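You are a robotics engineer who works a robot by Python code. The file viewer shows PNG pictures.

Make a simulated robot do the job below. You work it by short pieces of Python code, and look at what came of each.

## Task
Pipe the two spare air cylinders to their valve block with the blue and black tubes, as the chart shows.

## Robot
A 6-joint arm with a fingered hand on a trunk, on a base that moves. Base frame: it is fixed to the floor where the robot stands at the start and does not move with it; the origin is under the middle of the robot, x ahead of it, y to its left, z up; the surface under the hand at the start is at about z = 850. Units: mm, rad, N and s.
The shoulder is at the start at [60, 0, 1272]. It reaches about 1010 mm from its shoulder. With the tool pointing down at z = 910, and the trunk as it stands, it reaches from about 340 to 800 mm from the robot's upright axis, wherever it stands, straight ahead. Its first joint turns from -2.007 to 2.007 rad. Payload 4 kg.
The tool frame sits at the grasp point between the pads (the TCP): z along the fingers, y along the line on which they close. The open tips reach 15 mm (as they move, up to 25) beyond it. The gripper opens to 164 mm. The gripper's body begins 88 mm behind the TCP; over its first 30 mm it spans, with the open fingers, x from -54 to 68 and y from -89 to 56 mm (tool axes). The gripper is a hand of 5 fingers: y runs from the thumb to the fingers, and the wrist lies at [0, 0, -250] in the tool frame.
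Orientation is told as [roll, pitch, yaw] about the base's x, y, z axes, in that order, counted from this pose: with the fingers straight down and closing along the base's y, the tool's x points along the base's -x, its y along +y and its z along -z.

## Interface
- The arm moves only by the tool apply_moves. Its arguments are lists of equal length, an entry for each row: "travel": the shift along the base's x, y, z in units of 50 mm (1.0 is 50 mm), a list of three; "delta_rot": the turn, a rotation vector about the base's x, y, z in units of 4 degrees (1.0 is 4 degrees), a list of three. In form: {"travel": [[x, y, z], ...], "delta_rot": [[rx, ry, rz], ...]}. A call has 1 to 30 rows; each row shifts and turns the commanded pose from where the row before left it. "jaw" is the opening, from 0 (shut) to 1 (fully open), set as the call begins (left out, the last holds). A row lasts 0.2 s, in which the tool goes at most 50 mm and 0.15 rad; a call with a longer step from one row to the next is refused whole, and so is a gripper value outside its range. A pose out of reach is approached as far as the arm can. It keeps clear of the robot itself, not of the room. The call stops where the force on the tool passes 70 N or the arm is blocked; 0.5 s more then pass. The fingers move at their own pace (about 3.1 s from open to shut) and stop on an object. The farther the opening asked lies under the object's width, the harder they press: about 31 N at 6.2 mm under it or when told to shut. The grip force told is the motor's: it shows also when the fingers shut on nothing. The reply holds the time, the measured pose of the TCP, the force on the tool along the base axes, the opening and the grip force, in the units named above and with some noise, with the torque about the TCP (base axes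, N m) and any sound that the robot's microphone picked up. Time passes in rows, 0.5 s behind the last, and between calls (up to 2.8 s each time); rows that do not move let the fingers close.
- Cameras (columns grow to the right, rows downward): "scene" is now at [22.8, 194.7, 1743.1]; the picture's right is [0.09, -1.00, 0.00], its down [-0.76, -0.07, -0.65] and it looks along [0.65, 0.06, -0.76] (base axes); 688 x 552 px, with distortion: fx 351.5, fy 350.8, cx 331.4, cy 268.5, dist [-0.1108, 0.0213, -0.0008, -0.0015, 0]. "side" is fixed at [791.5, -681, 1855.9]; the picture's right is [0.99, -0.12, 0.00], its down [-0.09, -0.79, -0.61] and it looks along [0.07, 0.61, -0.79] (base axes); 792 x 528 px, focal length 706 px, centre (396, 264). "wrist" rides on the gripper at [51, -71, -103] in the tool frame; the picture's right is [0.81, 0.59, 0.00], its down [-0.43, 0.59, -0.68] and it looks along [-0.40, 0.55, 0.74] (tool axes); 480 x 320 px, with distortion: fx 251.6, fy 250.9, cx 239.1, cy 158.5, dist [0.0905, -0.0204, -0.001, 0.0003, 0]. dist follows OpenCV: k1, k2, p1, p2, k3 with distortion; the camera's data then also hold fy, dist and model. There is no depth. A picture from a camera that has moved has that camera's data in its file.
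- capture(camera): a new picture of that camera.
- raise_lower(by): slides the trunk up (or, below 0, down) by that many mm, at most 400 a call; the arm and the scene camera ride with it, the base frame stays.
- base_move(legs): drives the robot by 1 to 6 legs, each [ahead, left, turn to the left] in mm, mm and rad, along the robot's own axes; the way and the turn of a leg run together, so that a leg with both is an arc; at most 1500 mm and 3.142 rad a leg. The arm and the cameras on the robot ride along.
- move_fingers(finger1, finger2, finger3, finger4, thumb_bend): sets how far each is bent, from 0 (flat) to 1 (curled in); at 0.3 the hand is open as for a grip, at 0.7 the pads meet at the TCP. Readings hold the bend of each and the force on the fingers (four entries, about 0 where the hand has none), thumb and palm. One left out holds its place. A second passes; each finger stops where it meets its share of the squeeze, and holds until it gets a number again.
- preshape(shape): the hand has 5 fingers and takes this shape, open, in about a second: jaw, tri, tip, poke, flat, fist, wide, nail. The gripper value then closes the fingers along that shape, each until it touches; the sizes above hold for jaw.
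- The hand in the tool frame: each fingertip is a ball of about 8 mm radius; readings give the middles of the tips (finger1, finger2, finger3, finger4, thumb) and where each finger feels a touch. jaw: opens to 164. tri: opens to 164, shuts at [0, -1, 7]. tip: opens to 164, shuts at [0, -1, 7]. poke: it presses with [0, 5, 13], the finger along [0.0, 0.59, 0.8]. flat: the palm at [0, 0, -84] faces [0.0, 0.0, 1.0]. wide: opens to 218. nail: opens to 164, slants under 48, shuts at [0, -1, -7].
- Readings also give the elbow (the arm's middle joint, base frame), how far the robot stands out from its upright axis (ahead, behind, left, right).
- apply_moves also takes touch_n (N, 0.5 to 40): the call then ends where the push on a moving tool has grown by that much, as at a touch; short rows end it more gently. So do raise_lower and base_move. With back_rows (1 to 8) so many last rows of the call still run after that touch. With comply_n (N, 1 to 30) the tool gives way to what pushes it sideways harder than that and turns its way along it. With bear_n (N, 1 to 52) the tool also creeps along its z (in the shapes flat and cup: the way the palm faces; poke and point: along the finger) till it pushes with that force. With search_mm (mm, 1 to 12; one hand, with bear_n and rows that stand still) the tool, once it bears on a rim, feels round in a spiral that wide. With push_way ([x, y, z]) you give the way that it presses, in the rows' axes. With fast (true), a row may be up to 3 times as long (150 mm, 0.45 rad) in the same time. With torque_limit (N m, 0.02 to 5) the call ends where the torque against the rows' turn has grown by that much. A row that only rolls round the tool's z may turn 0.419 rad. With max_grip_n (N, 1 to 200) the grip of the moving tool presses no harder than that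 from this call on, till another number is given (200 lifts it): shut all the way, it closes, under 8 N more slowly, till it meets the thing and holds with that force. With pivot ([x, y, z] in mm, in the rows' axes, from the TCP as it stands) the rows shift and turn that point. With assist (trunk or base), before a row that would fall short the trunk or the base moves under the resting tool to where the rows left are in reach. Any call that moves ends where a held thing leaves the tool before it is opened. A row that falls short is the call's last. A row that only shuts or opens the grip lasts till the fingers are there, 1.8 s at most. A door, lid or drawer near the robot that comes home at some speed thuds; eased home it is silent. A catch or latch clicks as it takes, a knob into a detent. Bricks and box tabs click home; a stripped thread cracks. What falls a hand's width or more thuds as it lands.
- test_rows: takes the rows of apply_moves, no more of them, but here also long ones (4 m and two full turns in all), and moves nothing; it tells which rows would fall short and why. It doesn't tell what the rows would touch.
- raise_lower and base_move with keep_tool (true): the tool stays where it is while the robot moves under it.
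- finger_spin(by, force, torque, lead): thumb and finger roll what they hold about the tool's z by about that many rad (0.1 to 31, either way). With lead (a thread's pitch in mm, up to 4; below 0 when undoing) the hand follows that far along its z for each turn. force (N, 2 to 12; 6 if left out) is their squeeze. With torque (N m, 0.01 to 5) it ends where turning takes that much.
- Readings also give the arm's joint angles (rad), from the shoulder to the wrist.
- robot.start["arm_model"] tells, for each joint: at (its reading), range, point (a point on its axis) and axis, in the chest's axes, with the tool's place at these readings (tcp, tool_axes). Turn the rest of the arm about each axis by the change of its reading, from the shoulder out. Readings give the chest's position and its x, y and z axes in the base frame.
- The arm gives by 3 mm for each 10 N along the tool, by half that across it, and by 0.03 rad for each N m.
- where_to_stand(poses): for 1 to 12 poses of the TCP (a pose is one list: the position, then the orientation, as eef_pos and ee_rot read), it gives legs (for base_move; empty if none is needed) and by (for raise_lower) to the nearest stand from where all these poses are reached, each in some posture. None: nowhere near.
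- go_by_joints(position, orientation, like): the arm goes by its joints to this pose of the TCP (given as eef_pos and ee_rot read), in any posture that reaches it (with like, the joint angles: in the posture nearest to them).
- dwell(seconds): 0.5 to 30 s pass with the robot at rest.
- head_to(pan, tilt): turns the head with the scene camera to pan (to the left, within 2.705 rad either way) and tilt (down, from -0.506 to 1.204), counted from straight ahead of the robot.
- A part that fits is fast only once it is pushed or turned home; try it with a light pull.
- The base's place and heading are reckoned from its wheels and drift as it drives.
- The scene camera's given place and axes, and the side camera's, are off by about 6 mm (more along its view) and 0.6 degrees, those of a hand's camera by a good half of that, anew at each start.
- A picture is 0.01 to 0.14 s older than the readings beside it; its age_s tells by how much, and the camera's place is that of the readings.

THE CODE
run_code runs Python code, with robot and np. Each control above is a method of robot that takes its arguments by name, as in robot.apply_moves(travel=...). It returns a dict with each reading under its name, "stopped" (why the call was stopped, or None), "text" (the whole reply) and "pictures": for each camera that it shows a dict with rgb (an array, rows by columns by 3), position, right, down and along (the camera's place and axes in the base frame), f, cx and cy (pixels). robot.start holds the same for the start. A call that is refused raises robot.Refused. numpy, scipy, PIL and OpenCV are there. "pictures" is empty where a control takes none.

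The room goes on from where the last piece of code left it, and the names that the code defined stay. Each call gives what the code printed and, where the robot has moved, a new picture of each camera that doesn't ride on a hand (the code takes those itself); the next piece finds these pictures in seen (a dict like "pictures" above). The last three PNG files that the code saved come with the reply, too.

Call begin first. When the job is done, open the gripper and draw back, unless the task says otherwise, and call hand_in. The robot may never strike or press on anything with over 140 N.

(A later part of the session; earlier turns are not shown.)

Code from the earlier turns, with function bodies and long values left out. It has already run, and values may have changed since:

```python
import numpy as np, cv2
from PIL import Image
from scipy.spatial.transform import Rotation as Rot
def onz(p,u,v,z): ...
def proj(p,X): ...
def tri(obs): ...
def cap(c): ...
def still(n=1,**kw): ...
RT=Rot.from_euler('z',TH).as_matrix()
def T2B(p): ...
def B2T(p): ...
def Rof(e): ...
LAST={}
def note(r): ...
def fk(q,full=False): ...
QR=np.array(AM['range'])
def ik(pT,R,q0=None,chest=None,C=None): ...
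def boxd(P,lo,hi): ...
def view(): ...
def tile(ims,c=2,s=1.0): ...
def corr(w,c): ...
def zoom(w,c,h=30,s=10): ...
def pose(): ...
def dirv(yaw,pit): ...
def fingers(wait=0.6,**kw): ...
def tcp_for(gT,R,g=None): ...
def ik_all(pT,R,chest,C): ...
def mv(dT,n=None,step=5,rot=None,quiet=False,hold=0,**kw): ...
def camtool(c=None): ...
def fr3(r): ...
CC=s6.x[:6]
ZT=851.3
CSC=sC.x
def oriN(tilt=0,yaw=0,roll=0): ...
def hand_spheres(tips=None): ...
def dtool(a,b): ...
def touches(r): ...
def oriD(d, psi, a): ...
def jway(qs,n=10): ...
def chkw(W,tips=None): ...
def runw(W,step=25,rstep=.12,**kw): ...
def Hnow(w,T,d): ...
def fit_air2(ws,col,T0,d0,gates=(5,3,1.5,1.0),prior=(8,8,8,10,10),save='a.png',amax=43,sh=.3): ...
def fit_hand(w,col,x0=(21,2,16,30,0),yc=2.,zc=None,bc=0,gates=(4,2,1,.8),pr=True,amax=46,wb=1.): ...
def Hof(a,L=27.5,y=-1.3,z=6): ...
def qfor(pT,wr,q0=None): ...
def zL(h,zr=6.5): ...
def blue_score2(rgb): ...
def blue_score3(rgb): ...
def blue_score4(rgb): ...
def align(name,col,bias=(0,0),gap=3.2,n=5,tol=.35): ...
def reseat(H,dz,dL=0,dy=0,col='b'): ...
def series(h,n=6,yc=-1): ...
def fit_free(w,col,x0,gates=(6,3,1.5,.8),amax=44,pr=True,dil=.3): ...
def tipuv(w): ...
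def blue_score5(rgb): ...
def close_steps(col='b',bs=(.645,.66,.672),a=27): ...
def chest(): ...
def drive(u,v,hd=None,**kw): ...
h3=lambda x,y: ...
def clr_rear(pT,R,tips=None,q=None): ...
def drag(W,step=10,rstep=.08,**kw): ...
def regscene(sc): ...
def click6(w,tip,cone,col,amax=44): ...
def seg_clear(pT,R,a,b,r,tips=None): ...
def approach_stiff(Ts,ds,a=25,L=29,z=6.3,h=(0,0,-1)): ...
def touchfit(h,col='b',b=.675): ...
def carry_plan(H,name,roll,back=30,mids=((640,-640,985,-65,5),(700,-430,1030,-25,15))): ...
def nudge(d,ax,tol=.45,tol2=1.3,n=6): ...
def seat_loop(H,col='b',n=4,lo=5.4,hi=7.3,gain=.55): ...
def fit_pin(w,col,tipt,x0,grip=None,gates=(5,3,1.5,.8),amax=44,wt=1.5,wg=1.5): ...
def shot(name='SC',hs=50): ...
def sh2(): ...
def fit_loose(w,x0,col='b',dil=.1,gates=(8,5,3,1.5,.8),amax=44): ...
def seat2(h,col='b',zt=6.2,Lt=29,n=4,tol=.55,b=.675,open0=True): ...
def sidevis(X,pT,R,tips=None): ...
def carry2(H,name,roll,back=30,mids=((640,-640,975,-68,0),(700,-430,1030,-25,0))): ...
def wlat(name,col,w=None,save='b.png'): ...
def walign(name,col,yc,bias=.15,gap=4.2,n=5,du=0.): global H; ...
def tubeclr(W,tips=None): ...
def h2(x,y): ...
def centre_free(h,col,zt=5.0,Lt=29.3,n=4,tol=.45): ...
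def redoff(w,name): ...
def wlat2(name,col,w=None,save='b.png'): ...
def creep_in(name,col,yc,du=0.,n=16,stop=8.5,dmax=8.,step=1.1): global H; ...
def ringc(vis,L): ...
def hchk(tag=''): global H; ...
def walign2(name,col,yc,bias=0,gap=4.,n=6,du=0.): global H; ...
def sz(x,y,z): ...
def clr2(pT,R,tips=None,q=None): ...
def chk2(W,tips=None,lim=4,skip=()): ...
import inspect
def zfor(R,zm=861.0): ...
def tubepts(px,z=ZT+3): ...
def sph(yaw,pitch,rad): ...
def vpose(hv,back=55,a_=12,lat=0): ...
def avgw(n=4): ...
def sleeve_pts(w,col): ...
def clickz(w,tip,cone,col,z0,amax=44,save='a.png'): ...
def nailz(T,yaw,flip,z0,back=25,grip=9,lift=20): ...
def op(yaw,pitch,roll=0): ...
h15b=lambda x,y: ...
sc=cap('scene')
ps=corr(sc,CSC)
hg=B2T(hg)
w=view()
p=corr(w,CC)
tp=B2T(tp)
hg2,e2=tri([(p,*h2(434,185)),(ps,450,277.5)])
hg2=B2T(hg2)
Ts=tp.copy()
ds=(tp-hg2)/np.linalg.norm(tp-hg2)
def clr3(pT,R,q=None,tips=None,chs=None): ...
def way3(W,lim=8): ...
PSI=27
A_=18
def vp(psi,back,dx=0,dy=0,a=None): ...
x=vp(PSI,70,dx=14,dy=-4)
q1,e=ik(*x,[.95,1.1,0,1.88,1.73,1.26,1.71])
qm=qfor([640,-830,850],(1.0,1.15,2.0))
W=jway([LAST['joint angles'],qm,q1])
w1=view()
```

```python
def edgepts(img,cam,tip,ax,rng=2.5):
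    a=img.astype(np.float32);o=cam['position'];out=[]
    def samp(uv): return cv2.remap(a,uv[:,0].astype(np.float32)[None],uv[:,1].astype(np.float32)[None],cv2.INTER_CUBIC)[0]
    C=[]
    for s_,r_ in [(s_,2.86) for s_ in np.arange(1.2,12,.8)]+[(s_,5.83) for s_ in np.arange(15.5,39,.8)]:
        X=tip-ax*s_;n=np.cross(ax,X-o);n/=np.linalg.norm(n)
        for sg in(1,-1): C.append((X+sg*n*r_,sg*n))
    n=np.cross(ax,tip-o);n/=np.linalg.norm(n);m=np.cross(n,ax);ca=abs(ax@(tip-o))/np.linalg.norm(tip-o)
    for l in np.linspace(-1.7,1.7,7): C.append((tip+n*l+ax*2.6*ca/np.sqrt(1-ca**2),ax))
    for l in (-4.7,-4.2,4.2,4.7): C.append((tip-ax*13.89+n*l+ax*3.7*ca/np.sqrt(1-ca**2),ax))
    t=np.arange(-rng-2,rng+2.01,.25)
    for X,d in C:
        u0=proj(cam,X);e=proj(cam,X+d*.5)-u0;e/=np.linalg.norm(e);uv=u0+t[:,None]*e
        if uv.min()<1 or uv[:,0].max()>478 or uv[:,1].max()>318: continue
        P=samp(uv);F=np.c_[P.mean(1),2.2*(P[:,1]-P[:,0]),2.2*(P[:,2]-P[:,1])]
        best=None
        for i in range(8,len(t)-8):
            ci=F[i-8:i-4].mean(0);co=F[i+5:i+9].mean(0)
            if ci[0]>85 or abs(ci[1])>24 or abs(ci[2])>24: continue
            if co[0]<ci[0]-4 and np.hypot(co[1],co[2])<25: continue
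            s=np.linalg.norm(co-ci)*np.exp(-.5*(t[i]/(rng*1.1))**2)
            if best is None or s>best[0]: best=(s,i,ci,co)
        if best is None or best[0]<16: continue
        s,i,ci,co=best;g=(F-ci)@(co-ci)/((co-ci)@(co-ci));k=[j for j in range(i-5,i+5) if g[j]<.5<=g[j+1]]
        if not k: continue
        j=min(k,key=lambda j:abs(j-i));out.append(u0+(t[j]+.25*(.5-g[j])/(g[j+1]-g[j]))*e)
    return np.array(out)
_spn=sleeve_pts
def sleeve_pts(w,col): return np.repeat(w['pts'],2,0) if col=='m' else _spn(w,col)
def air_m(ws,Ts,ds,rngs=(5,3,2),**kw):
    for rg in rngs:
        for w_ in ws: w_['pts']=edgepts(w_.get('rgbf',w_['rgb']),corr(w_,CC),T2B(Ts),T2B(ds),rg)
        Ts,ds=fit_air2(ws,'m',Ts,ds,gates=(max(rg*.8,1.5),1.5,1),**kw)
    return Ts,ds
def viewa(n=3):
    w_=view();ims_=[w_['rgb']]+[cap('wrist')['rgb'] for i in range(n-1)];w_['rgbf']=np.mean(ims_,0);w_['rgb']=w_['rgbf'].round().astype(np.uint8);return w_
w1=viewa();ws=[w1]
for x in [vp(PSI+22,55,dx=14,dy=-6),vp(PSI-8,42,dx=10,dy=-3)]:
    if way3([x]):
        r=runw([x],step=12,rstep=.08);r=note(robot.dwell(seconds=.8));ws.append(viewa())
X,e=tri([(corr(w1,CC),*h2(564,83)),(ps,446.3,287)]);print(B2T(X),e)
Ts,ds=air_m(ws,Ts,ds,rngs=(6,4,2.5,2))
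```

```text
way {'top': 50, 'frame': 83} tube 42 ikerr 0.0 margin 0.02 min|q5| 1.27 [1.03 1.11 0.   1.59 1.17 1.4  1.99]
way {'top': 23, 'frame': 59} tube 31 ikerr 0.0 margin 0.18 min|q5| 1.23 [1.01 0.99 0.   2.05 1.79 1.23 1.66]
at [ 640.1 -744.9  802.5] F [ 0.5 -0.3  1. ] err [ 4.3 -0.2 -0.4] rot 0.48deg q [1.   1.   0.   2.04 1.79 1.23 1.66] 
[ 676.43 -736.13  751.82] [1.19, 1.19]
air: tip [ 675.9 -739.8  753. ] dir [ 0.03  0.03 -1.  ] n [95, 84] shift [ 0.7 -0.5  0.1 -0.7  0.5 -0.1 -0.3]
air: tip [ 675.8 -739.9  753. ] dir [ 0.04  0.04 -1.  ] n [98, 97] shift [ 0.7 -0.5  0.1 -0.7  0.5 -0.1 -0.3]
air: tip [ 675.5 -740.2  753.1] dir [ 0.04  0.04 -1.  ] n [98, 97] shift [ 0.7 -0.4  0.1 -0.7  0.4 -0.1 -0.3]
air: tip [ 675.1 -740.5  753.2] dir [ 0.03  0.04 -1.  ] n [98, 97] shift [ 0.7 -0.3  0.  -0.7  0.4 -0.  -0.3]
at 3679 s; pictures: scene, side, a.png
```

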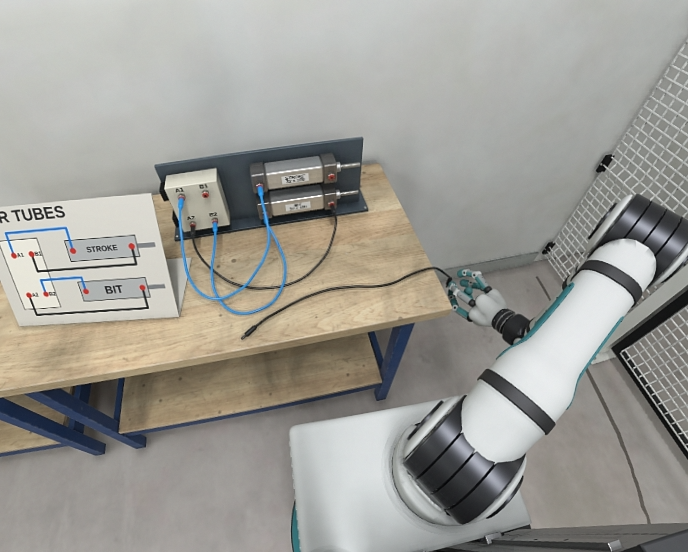

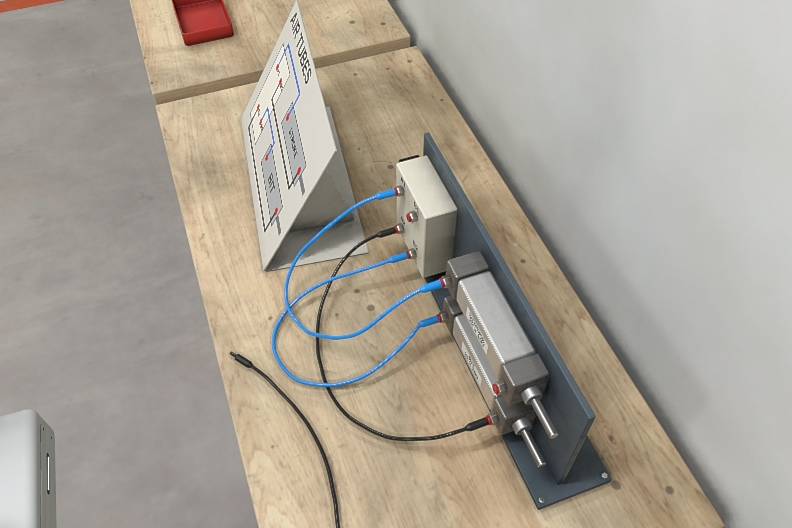

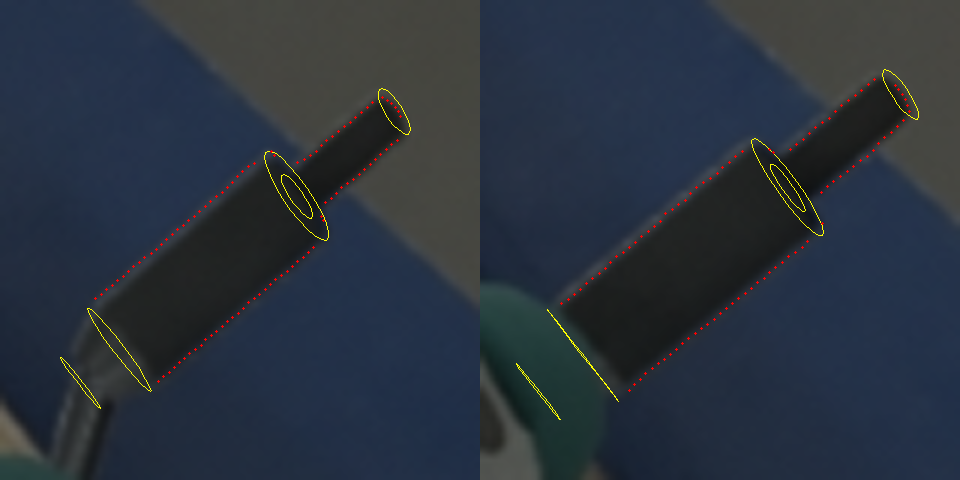

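```python
for x in [vp(PSI+12,55,dx=16,dy=-2,a=24)]:
    if way3([x]):
        r=runw([x],step=12,rstep=.08);r=note(robot.dwell(seconds=.8));ws.append(viewa())
for x in [vp(PSI-10,62,dx=34,dy=-40,a=20)]:
    if way3([x]):
        r=runw([x],step=12,rstep=.08);r=note(robot.dwell(seconds=.8));ws.append(viewa())
Ts,ds=air_m(ws,Ts,np.array([0,0,-1.]),rngs=(6,4,2.5,2),prior=(8,8,8,3,3))
```

```text
way {'top': 34, 'frame': 69} tube 34 ikerr 0.0 margin 0.14 min|q5| 1.22 [1.04 1.01 0.   1.76 1.3  1.27 1.96]
at [ 629.  -772.6  819.3] F [-0.3 -0.1  0.3] err [-3.6 -1.1 -0.1] rot 0.24deg q [1.05 1.   0.   1.77 1.29 1.27 1.96] 
way {'top': 0, 'frame': 33} tube 49 ikerr 0.0 margin 0.17 min|q5| 1.23 [1.03 0.87 0.   2.21 1.81 1.25 1.65]
air: tip [ 677.9 -738.   752.4] dir [ 0.01  0.01 -1.  ] n [97, 97, 95] shift [ 1.  -0.7  0.1 -0.7  0.5 -0.1 -0.3  0.3 -0.  -0.2]
air: tip [ 678.3 -737.6  752.3] dir [ 0.01  0.02 -1.  ] n [97, 99, 99] shift [ 1.  -0.7  0.1 -0.7  0.4 -0.1 -0.3  0.3  0.  -0.2]
air: tip [ 678.1 -737.7  752.4] dir [ 0.01  0.02 -1.  ] n [97, 98, 99] shift [ 1.  -0.5  0.1 -0.6  0.4 -0.1 -0.3  0.2  0.  -0.2]
air: tip [ 678.2 -737.7  752.4] dir [ 0.02  0.03 -1.  ] n [97, 98, 99] shift [ 0.9 -0.5  0.1 -0.6  0.3 -0.1 -0.3  0.2  0.  -0.2]
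at 3681 s; pictures: scene, side, a.png
```

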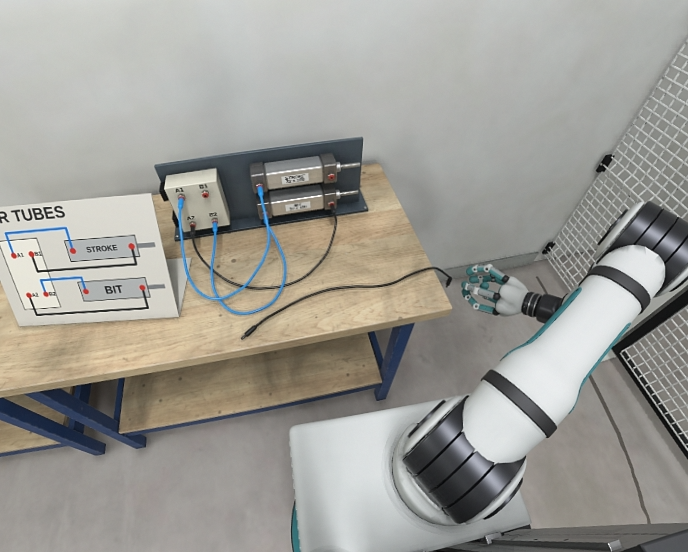

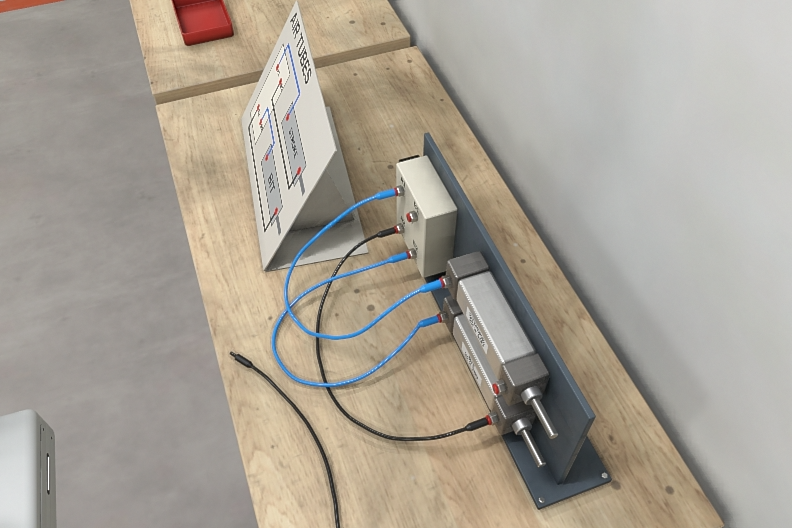

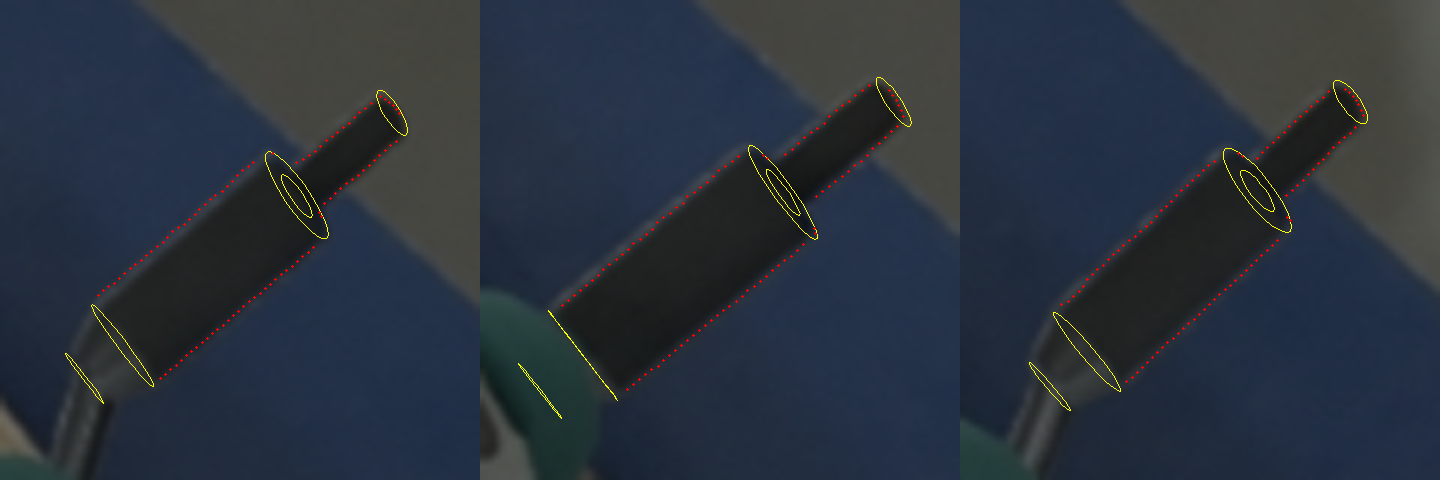

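```python
src=inspect.getsource(edgepts)
src=src.replace("""        best=None
        for i in range(8,len(t)-8):""","""        if np.ptp(F[:,1])+np.ptp(F[:,2])>48 and np.hypot(*F[-6:,1:].mean(0))>38: F=F*[0,1,1]
        best=None
        for i in range(8,len(t)-8):""")
exec(src)
Ts,ds=air_m(ws,Ts,np.array([0,0,-1.]),rngs=(3,2.5,2),prior=(8,8,8,3,3),save='c.png')
def hand_m(h,yc_=-1.4,w_=None,rngs=(4,2.5,2),pr=True,**kw):
    w_=w_ or viewa();h=np.array(h,float)
    for i,rg in enumerate(rngs):
        w_['pts']=edgepts(w_.get('rgbf',w_['rgb']),camtool(),h[:3],dtool(*h[3:]),rg)
        h,im=fit_hand(w_,'m',x0=h,yc=yc_,gates=(max(rg*.7,1.5),1.2,.8),pr=pr and i==len(rngs)-1,**kw)
    return h,im
A_=13;PSI=27
x=vp(PSI,42)
if way3([x]):
    r=runw([x],step=10,rstep=.06)
    x=vp(PSI,1.0)
    if way3([x]):
        r=runw([x],step=3,touch_n=3);r=note(robot.dwell(seconds=1))
        w=viewa();h0=Hnow(w,Ts,ds);print('pred',h0.round(1),zL(h0))
        h,im=hand_m(h0,-1.4,w);print(zL(h));Image.fromarray(im).save('a.png');fr3(LAST)
        Image.fromarray(cv2.resize(w['rgb'],None,fx=2,fy=2,interpolation=cv2.INTER_CUBIC)).save('b.png')
```

```text
air: tip [ 677. -739.  753.] dir [ 0.01  0.02 -1.  ] n [97, 97, 99] shift [ 1.  -0.8  0.1 -0.4  0.4 -0.1 -0.6  0.4 -0.  -0.1]
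air: tip [ 677.1 -738.9  753. ] dir [ 0.02  0.03 -1.  ] n [97, 99, 99] shift [ 0.9 -0.8  0.1 -0.4  0.4 -0.1 -0.6  0.4 -0.  -0.1]
air: tip [ 677.3 -738.7  753. ] dir [ 0.02  0.04 -1.  ] n [97, 99, 99] shift [ 0.9 -0.8  0.1 -0.4  0.4 -0.1 -0.5  0.3 -0.  -0.1]
way {'top': 48, 'frame': 78} tube 36 ikerr 0.0 margin 0.04 min|q5| 1.29 [1.06 1.14 0.   1.83 1.58 1.38 1.77]
at [ 634.8 -759.   790.5] F [-0.2  0.4 -0.1] err [ 1.   1.5 -0.5] rot 0.15deg q [1.06 1.14 0.   1.83 1.58 1.38 1.77] 
way {'top': 32, 'frame': 62} tube 4 ikerr 0.0 margin 0.04 min|q5| 1.36 [0.97 1.16 0.   1.8  1.67 1.36 1.77]
at [ 670.  -743.   784.1] F [-0.2 -0.4  0. ] err [ 0.4 -1.   0.7] rot 0.16deg q [0.98 1.16 0.   1.8  1.66 1.36 1.78] 
pred [29.1 -0.3 14.3 13.  -0.2] (np.float64(7.613163742189), np.float64(30.079397529297342))
in hand: tip [29.5 -1.7 14.1] a 12.5 b -0.9 axis at x=0 [ 0.  -1.2  7.6] len 30.2 n 192 dil -0.09
(np.float64(7.6301171508011505), np.float64(30.423256180527552))
open 47.7 grip 0.0 tips [[9.9, 15.4, 5.7], [-10.8, 15.5, 6.5], [-0.5, -20.0, 7.3]] ff [0.0, 0.1, 0.0, 0.1, 0.0, 0.1] F [-0.4 -0.  -0.8] []
at 3687 s; pictures: scene, side, c.png, a.png, b.png
```

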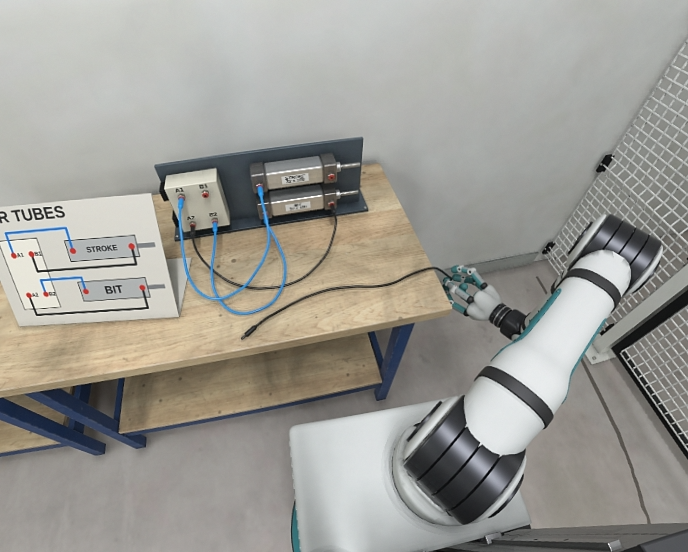

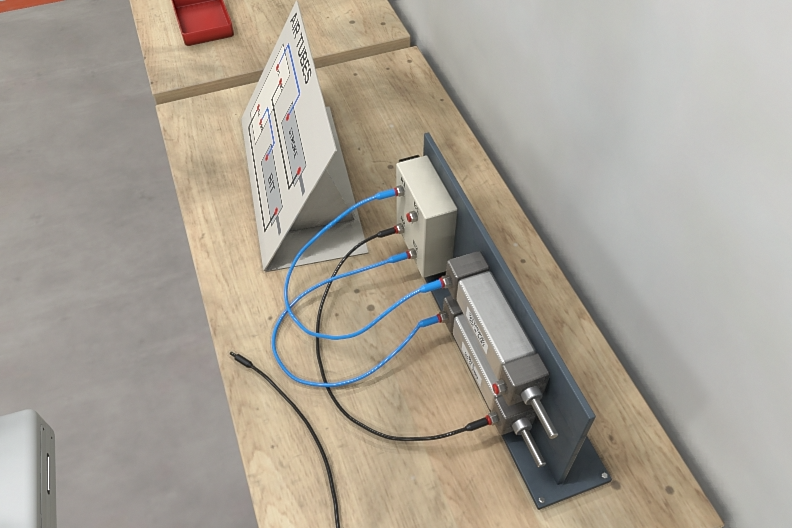

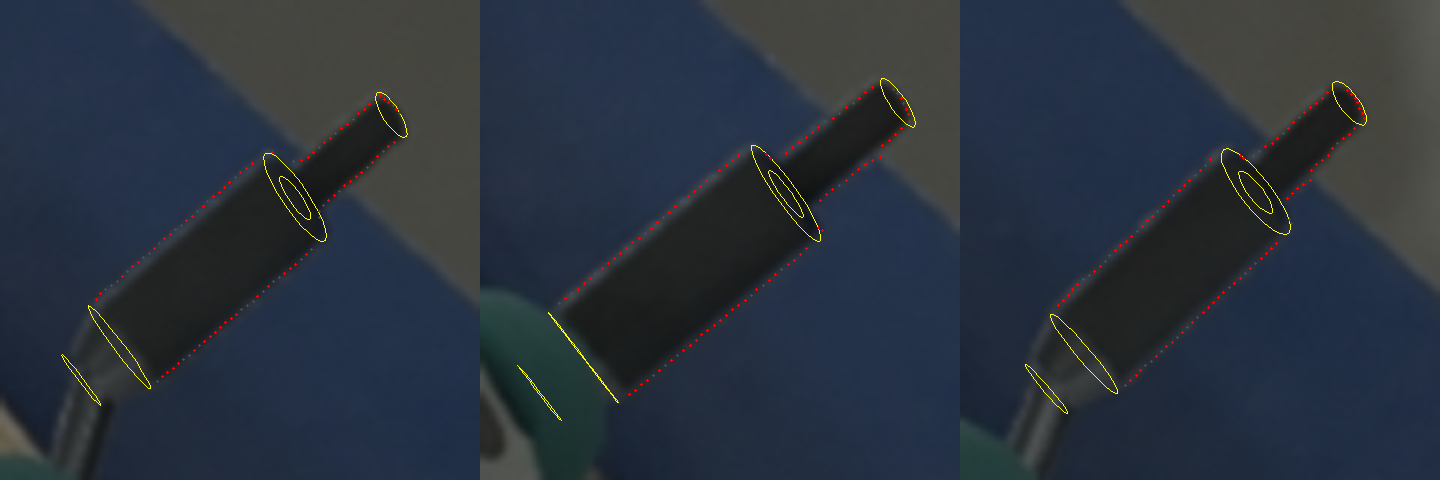

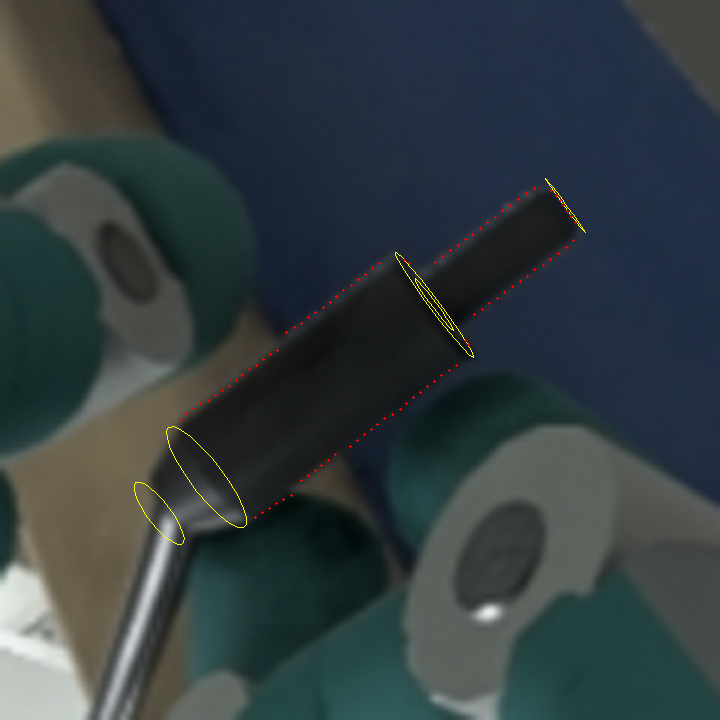

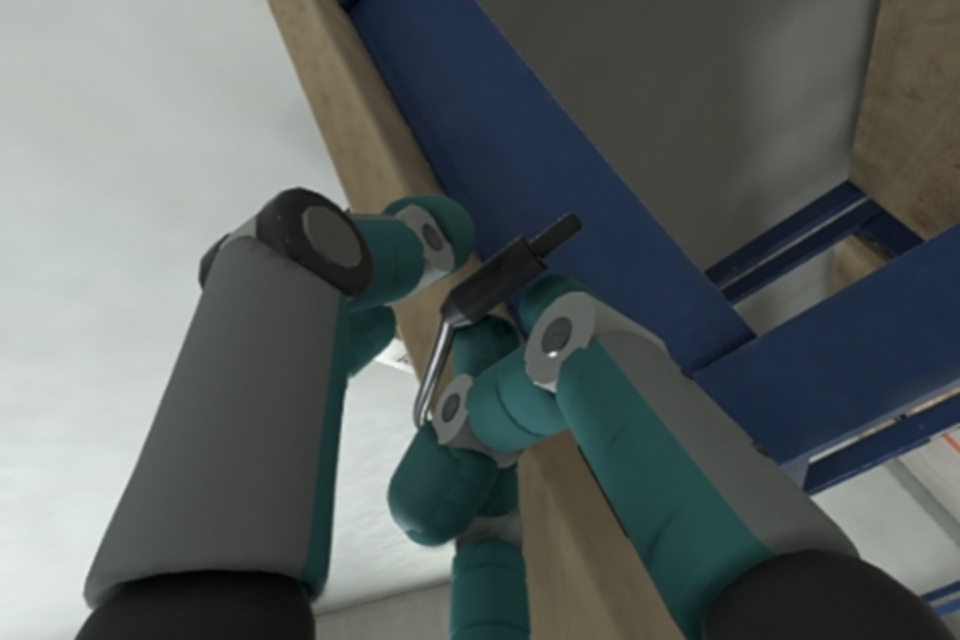

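```python
r=note(still(1,max_grip_n=23))
def shift_to(h,zt,Lt):
    z_,L_=zL(h);R=pose()[1];a=np.radians(h[3]);perp=B2T(R@np.array([-np.sin(a),0,np.cos(a)]));axT=B2T(R@dtool(h[3],0))
    nudge(perp*(z_-zt)+axT*(L_-Lt)*(abs(L_-Lt)>.7),perp,tol=.4,tol2=1.0)
def light(h,b=.675):
    r=fingers(finger2=.664,finger3=.664,thumb_bend=.666,wait=.8)
    r=fingers(finger2=b,finger3=b,thumb_bend=b+.002,wait=1);T_=[];
    for i in range(4): T_.append(note(robot.dwell(seconds=.5))['fingertips'])
    t=np.mean(T_,0);yc_=(t[1,1]+t[2,1])/4+t[4,1]/2;print('tips',t[[1,2,4]].round(1).tolist(),[LAST['finger forces'][j] for j in(1,2,4)],'yc %.1f'%yc_,touches(LAST))
    h,im=hand_m(h,yc_);print('z %.1f L %.1f'%zL(h));Image.fromarray(im).save('a.png');return h,yc_
shift_to(h,6.4,28.3)
h,im=hand_m(Hof(12.5,28.5,-1.3,6.4));print(zL(h));Image.fromarray(im).save('b.png')
h,yc=light(h)
```

```text
nudge 3 left [ 0.   0.4 -0.7]
in hand: tip [27.8 -1.8 12.5] a 12.6 b -0.9 axis at x=0 [ 0.  -1.3  6.2] len 28.5 n 194 dil -0.03
(np.float64(6.2428852320326635), np.float64(28.394275440668206))
tips [[8.5, 11.3, 5.8], [-8.8, 12.2, 6.7], [0.0, -15.0, 6.9]] [0.0, 0.2, 0.2] yc -1.6 [None, None, None, None, None]
in hand: tip [21.4 -1.6 26.1] a 46.9 b 0.0 axis at x=0 [ 0.  -1.6  3.2] len 31.3 n 90 dil -0.07
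z 3.2 L 28.9
at 3699 s; pictures: scene, side, b.png, a.png
```

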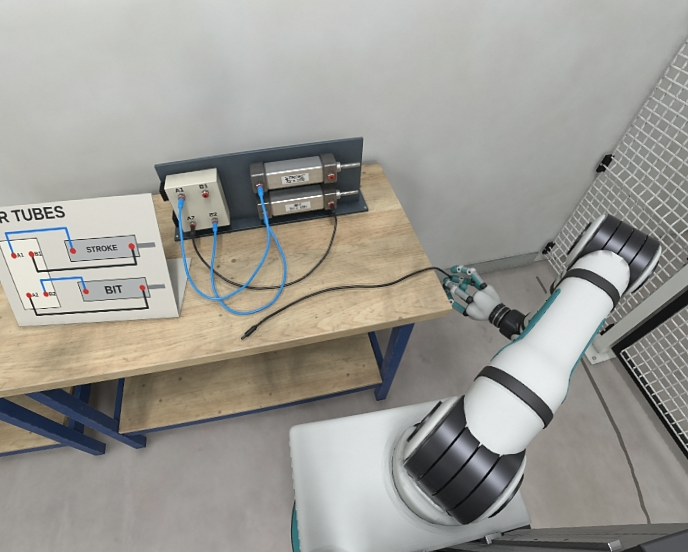

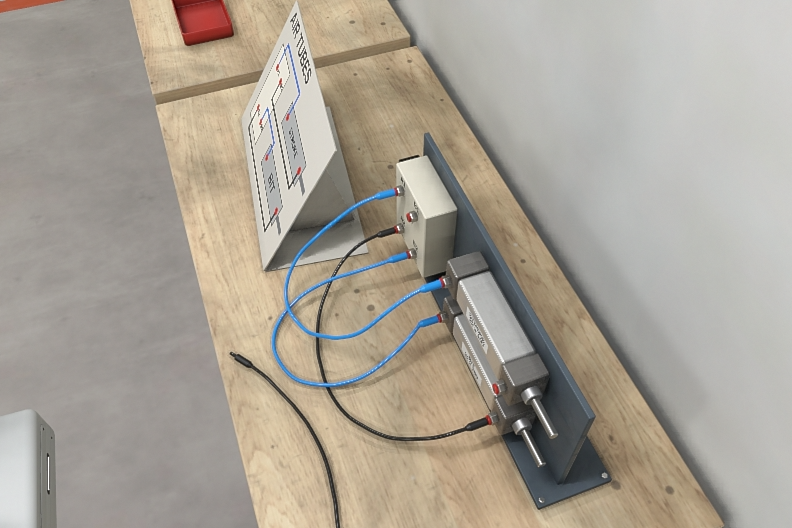

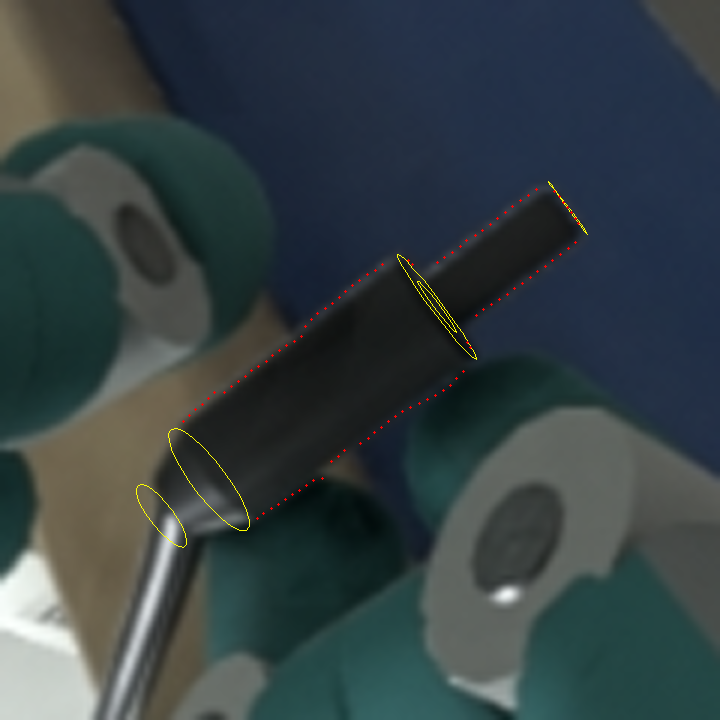

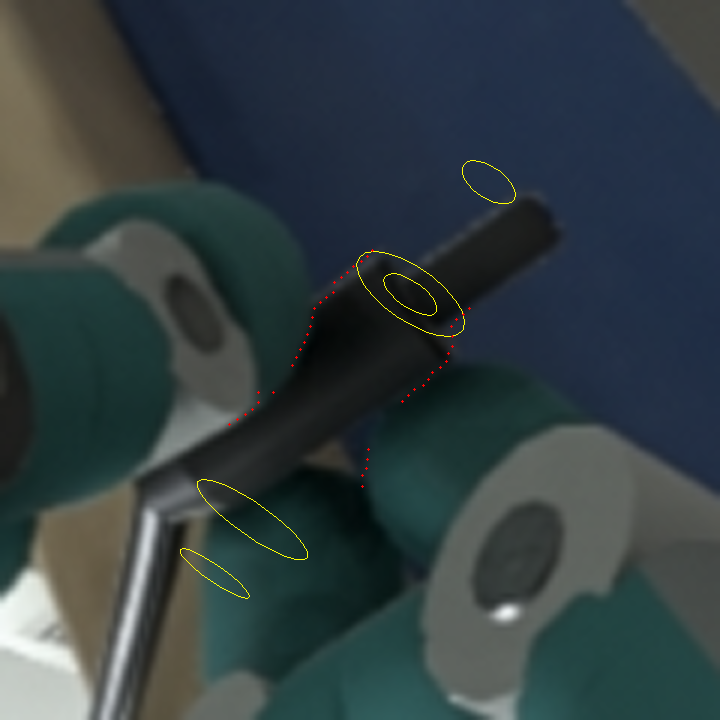

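```python
def hand_m(h,yc_=-1.4,w_=None,rngs=(4,2.5,2),pr=True,mask=True,**kw):
    w_=w_ or viewa();h=np.array(h,float);ct=camtool();a0=h[3]
    for i,rg in enumerate(rngs):
        P=edgepts(w_.get('rgbf',w_['rgb']),ct,h[:3],dtool(*h[3:]),rg)
        if mask:
            tt=np.array(LAST['fingertips'][4]);c=proj(ct,tt);rp=np.linalg.norm(proj(ct,tt+8.3*ct['right'])-c);c2=proj(ct,tt+[0,-14,-14])
            e=c2-c;s=np.clip((P-c)@e/(e@e),0,1.6);P=P[np.linalg.norm(P-c-s[:,None]*e,axis=1)>rp*(1+.35*s)+2]
        w_['pts']=P
        h,im=fit_hand(w_,'m',x0=h,yc=yc_,gates=(max(rg*.7,1.5),1.2,.8),pr=pr and i==len(rngs)-1,**kw)
    return h,im
w=viewa();h2_,im=hand_m(Hof(12,29,-1.6,10),-1.6,w,rngs=(5,3,2,2),wb=.15);print(zL(h2_));ims=[im]
r=fingers(finger2=.645,finger3=.645,thumb_bend=.635,wait=2)
w=viewa();h,im=hand_m(Hof(12.5,28.5,-1.3,6.4),-1.3,w,rngs=(5,3,2));print(zL(h));ims.append(im)
hf,_=fit_free(w,'m',h,dil=0,gates=(1.5,1,.8))
tile(ims,2).save('a.png')
```

```text
in hand: tip [26.4 -2.7 14.2] a 5.6 b -2.3 axis at x=0 [ 0.  -1.6 11.6] len 26.6 n 146 dil 0.06
(np.float64(11.639681425251068), np.float64(27.076195109212424))
in hand: tip [27.8 -1.6 12.6] a 12.8 b -0.7 axis at x=0 [ 0.  -1.2  6.3] len 28.5 n 192 dil -0.06
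(np.float64(6.326356075929438), np.float64(28.451551199738827))
free: tip [27.1 -0.  15. ] a 13.0 b -0.6 axis at x=0 [0.  0.3 8.7] len 27.9 n 192 dil 0.03
at 3703 s; pictures: scene, side, a.png
```

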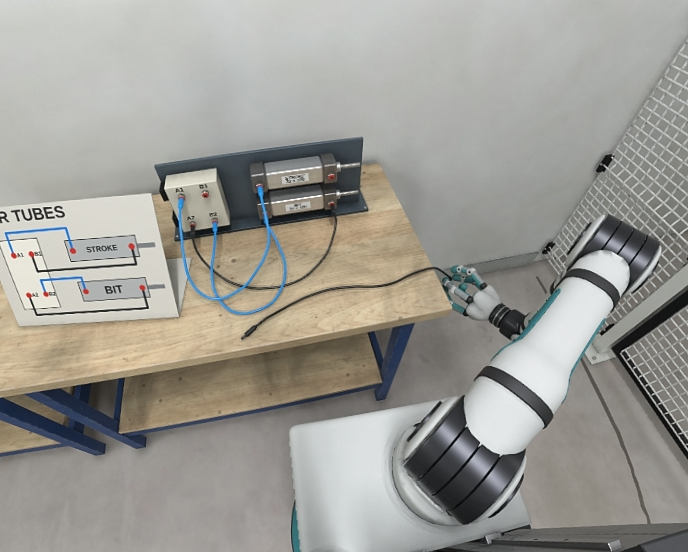

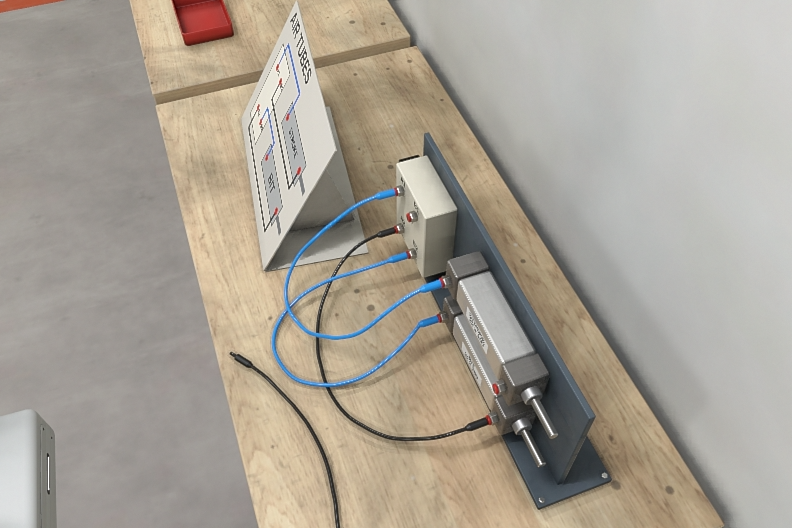

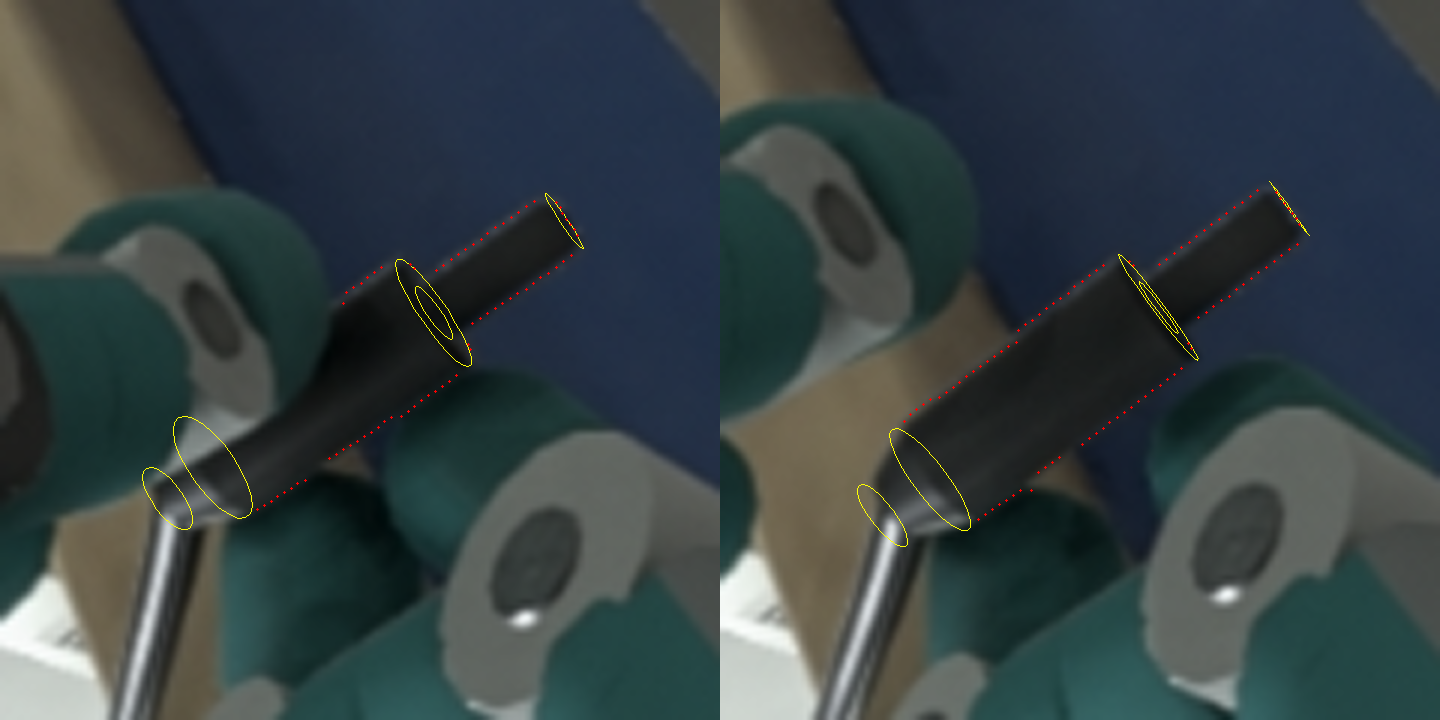

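```python
def light(h,b=.675,wb=.3):
    r=fingers(finger2=.664,finger3=.664,thumb_bend=.666,wait=.8)
    w_=viewa();hh,im0=hand_m(h,-1.3,w_,rngs=(5,3,2),wb=wb);print('   at .664: z %.1f L %.1f'%zL(hh))
    r=fingers(finger2=b,finger3=b,thumb_bend=b+.002,wait=1);T_=[];
    for i in range(4): T_.append(note(robot.dwell(seconds=.5))['fingertips'])
    t=np.mean(T_,0);yc_=(t[1,1]+t[2,1])/4+t[4,1]/2;print('tips',t[[1,2,4]].round(1).tolist(),[LAST['finger forces'][j] for j in(1,2,4)],'yc %.1f'%yc_,touches(LAST))
    h,im=hand_m(hh,yc_,rngs=(5,3,2),wb=wb);print('z %.1f L %.1f'%zL(h));tile([im0,im],2).save('a.png');return h,yc_
R=pose()[1];d=B2T(R@np.array([-.8,2.2,3.2]));nudge(d,d/np.linalg.norm(d),tol=.4,tol2=.9)
w=viewa();h,im=hand_m(Hof(12.5,28.5,-1.3,6.4),-1.3,w,rngs=(5,3,2));print(zL(h));hf,_=fit_free(w,'m',h,dil=0,gates=(1.5,1,.8))
h,yc=light(h)
```

```text
nudge 5 left [-0.8  0.4 -1.8]
in hand: tip [28.4 -1.5 12.6] a 12.9 b -0.6 axis at x=0 [ 0.  -1.2  6. ] len 29.2 n 194 dil -0.00
(np.float64(6.025120368277945), np.float64(29.050898535310676))
free: tip [28.  -0.5 14.2] a 13.1 b -0.5 axis at x=0 [ 0.  -0.2  7.7] len 28.7 n 194 dil 0.06
in hand: tip [28.5 -1.9 11.7] a 11.5 b -1.2 axis at x=0 [ 0.  -1.3  5.9] len 29.1 n 148 dil 0.05
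   at .664: z 5.9 L 29.0
tips [[8.7, 9.3, 6.3], [-7.3, 9.6, 5.1], [-0.7, -14.5, 5.7]] [0.8, 0.8, 1.6] yc -2.5 [None, [7.4, 2.6, 4.6], [-7.9, 3.9, 3.1], None, [-0.5, -8.1, 4.1]]
in hand: tip [28.3 -3.5 10.5] a 12.9 b -2.0 axis at x=0 [ 0.  -2.5  4. ] len 29.0 n 146 dil 0.07
z 4.0 L 28.5
at 3719 s; pictures: scene, side, a.png
```

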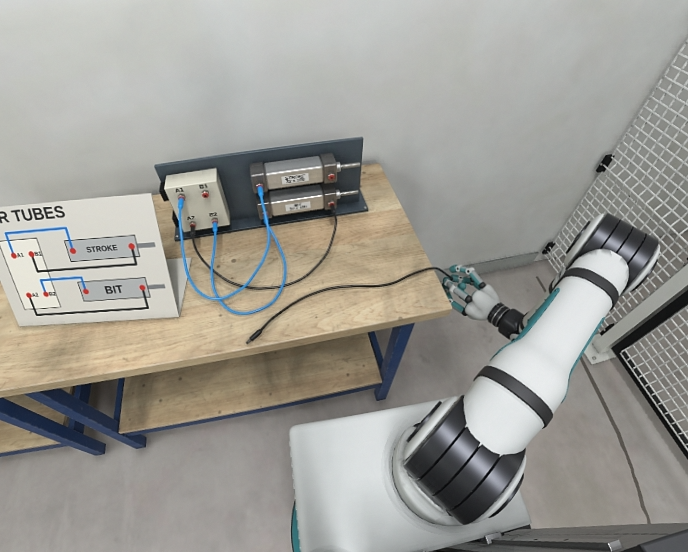

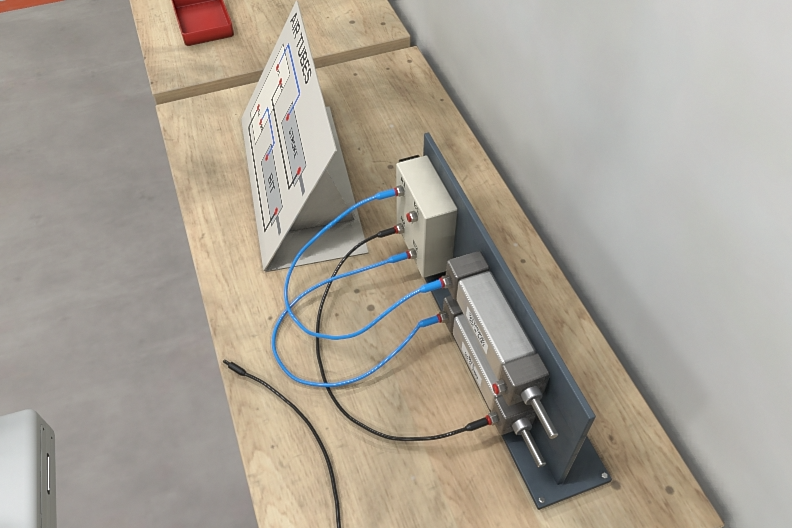

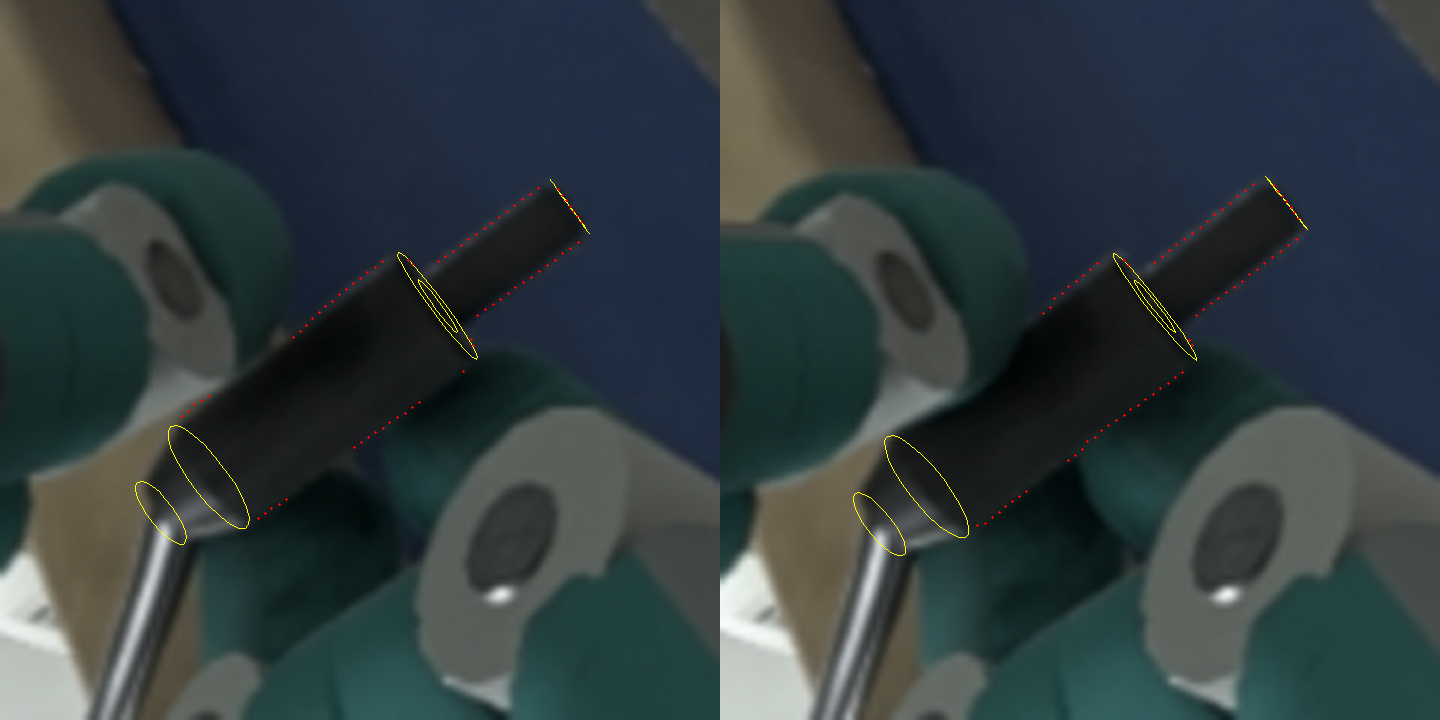

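```python
r=fingers(finger2=.65,finger3=.65,thumb_bend=.645,wait=1.5)
h,im=hand_m(Hof(12.5,28.5,-1.3,6.0),-1.3,rngs=(5,3,2));z0_=zL(h)[0];print(z0_)
def servo_z(h,zt,n=6,tol=.35):
    for i in range(n):
        z_,L_=zL(h)
        if abs(z_-zt)<tol: break
        R=pose()[1];a=np.radians(h[3]);perp=B2T(R@np.array([-np.sin(a),0,np.cos(a)]))
        mv(perp*(z_-zt)*.6,hold=5,quiet=True,step=1);h,im=hand_m(h,-1.3,pr=False);print('  z %.1f L %.1f'%zL(h),pose()[0].round(1))
    return h
h=servo_z(h,7.5)
h,yc=light(h)
```

```text
in hand: tip [28.9 -1.5 12. ] a 13.4 b -0.4 axis at x=0 [ 0.  -1.3  5.1] len 29.7 n 196 dil 0.09
5.061094124079281
  z 7.9 L 29.3 [ 672.6 -739.6  782.6]
  z 7.9 L 29.3 [ 672.6 -739.6  782.6]
  z 6.6 L 30.0 [ 671.5 -739.4  784. ]
  z 6.2 L 29.9 [ 672.6 -740.   783.5]
  z 7.9 L 29.9 [ 671.6 -740.6  783.6]
  z 7.9 L 29.9 [ 671.6 -740.6  783.6]
in hand: tip [28.8 -1.7 14.2] a 12.4 b -0.8 axis at x=0 [ 0.  -1.3  7.9] len 29.5 n 140 dil 0.14
   at .664: z 7.9 L 29.8
tips [[9.9, 9.9, 6.6], [-8.2, 9.3, 5.6], [-0.8, -15.0, 6.3]] [0.7, 0.9, 1.6] yc -2.7 [None, [7.7, 3.9, 7.2], [-8.1, 3.1, 5.4], None, [0.1, -9.3, 6.0]]
in hand: tip [28.1 -2.7 15.9] a 20.4 b 0.1 axis at x=0 [ 0.  -2.7  5.5] len 30.0 n 148 dil 0.12
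z 5.5 L 29.6
at 3740 s; pictures: scene, side, a.png
```

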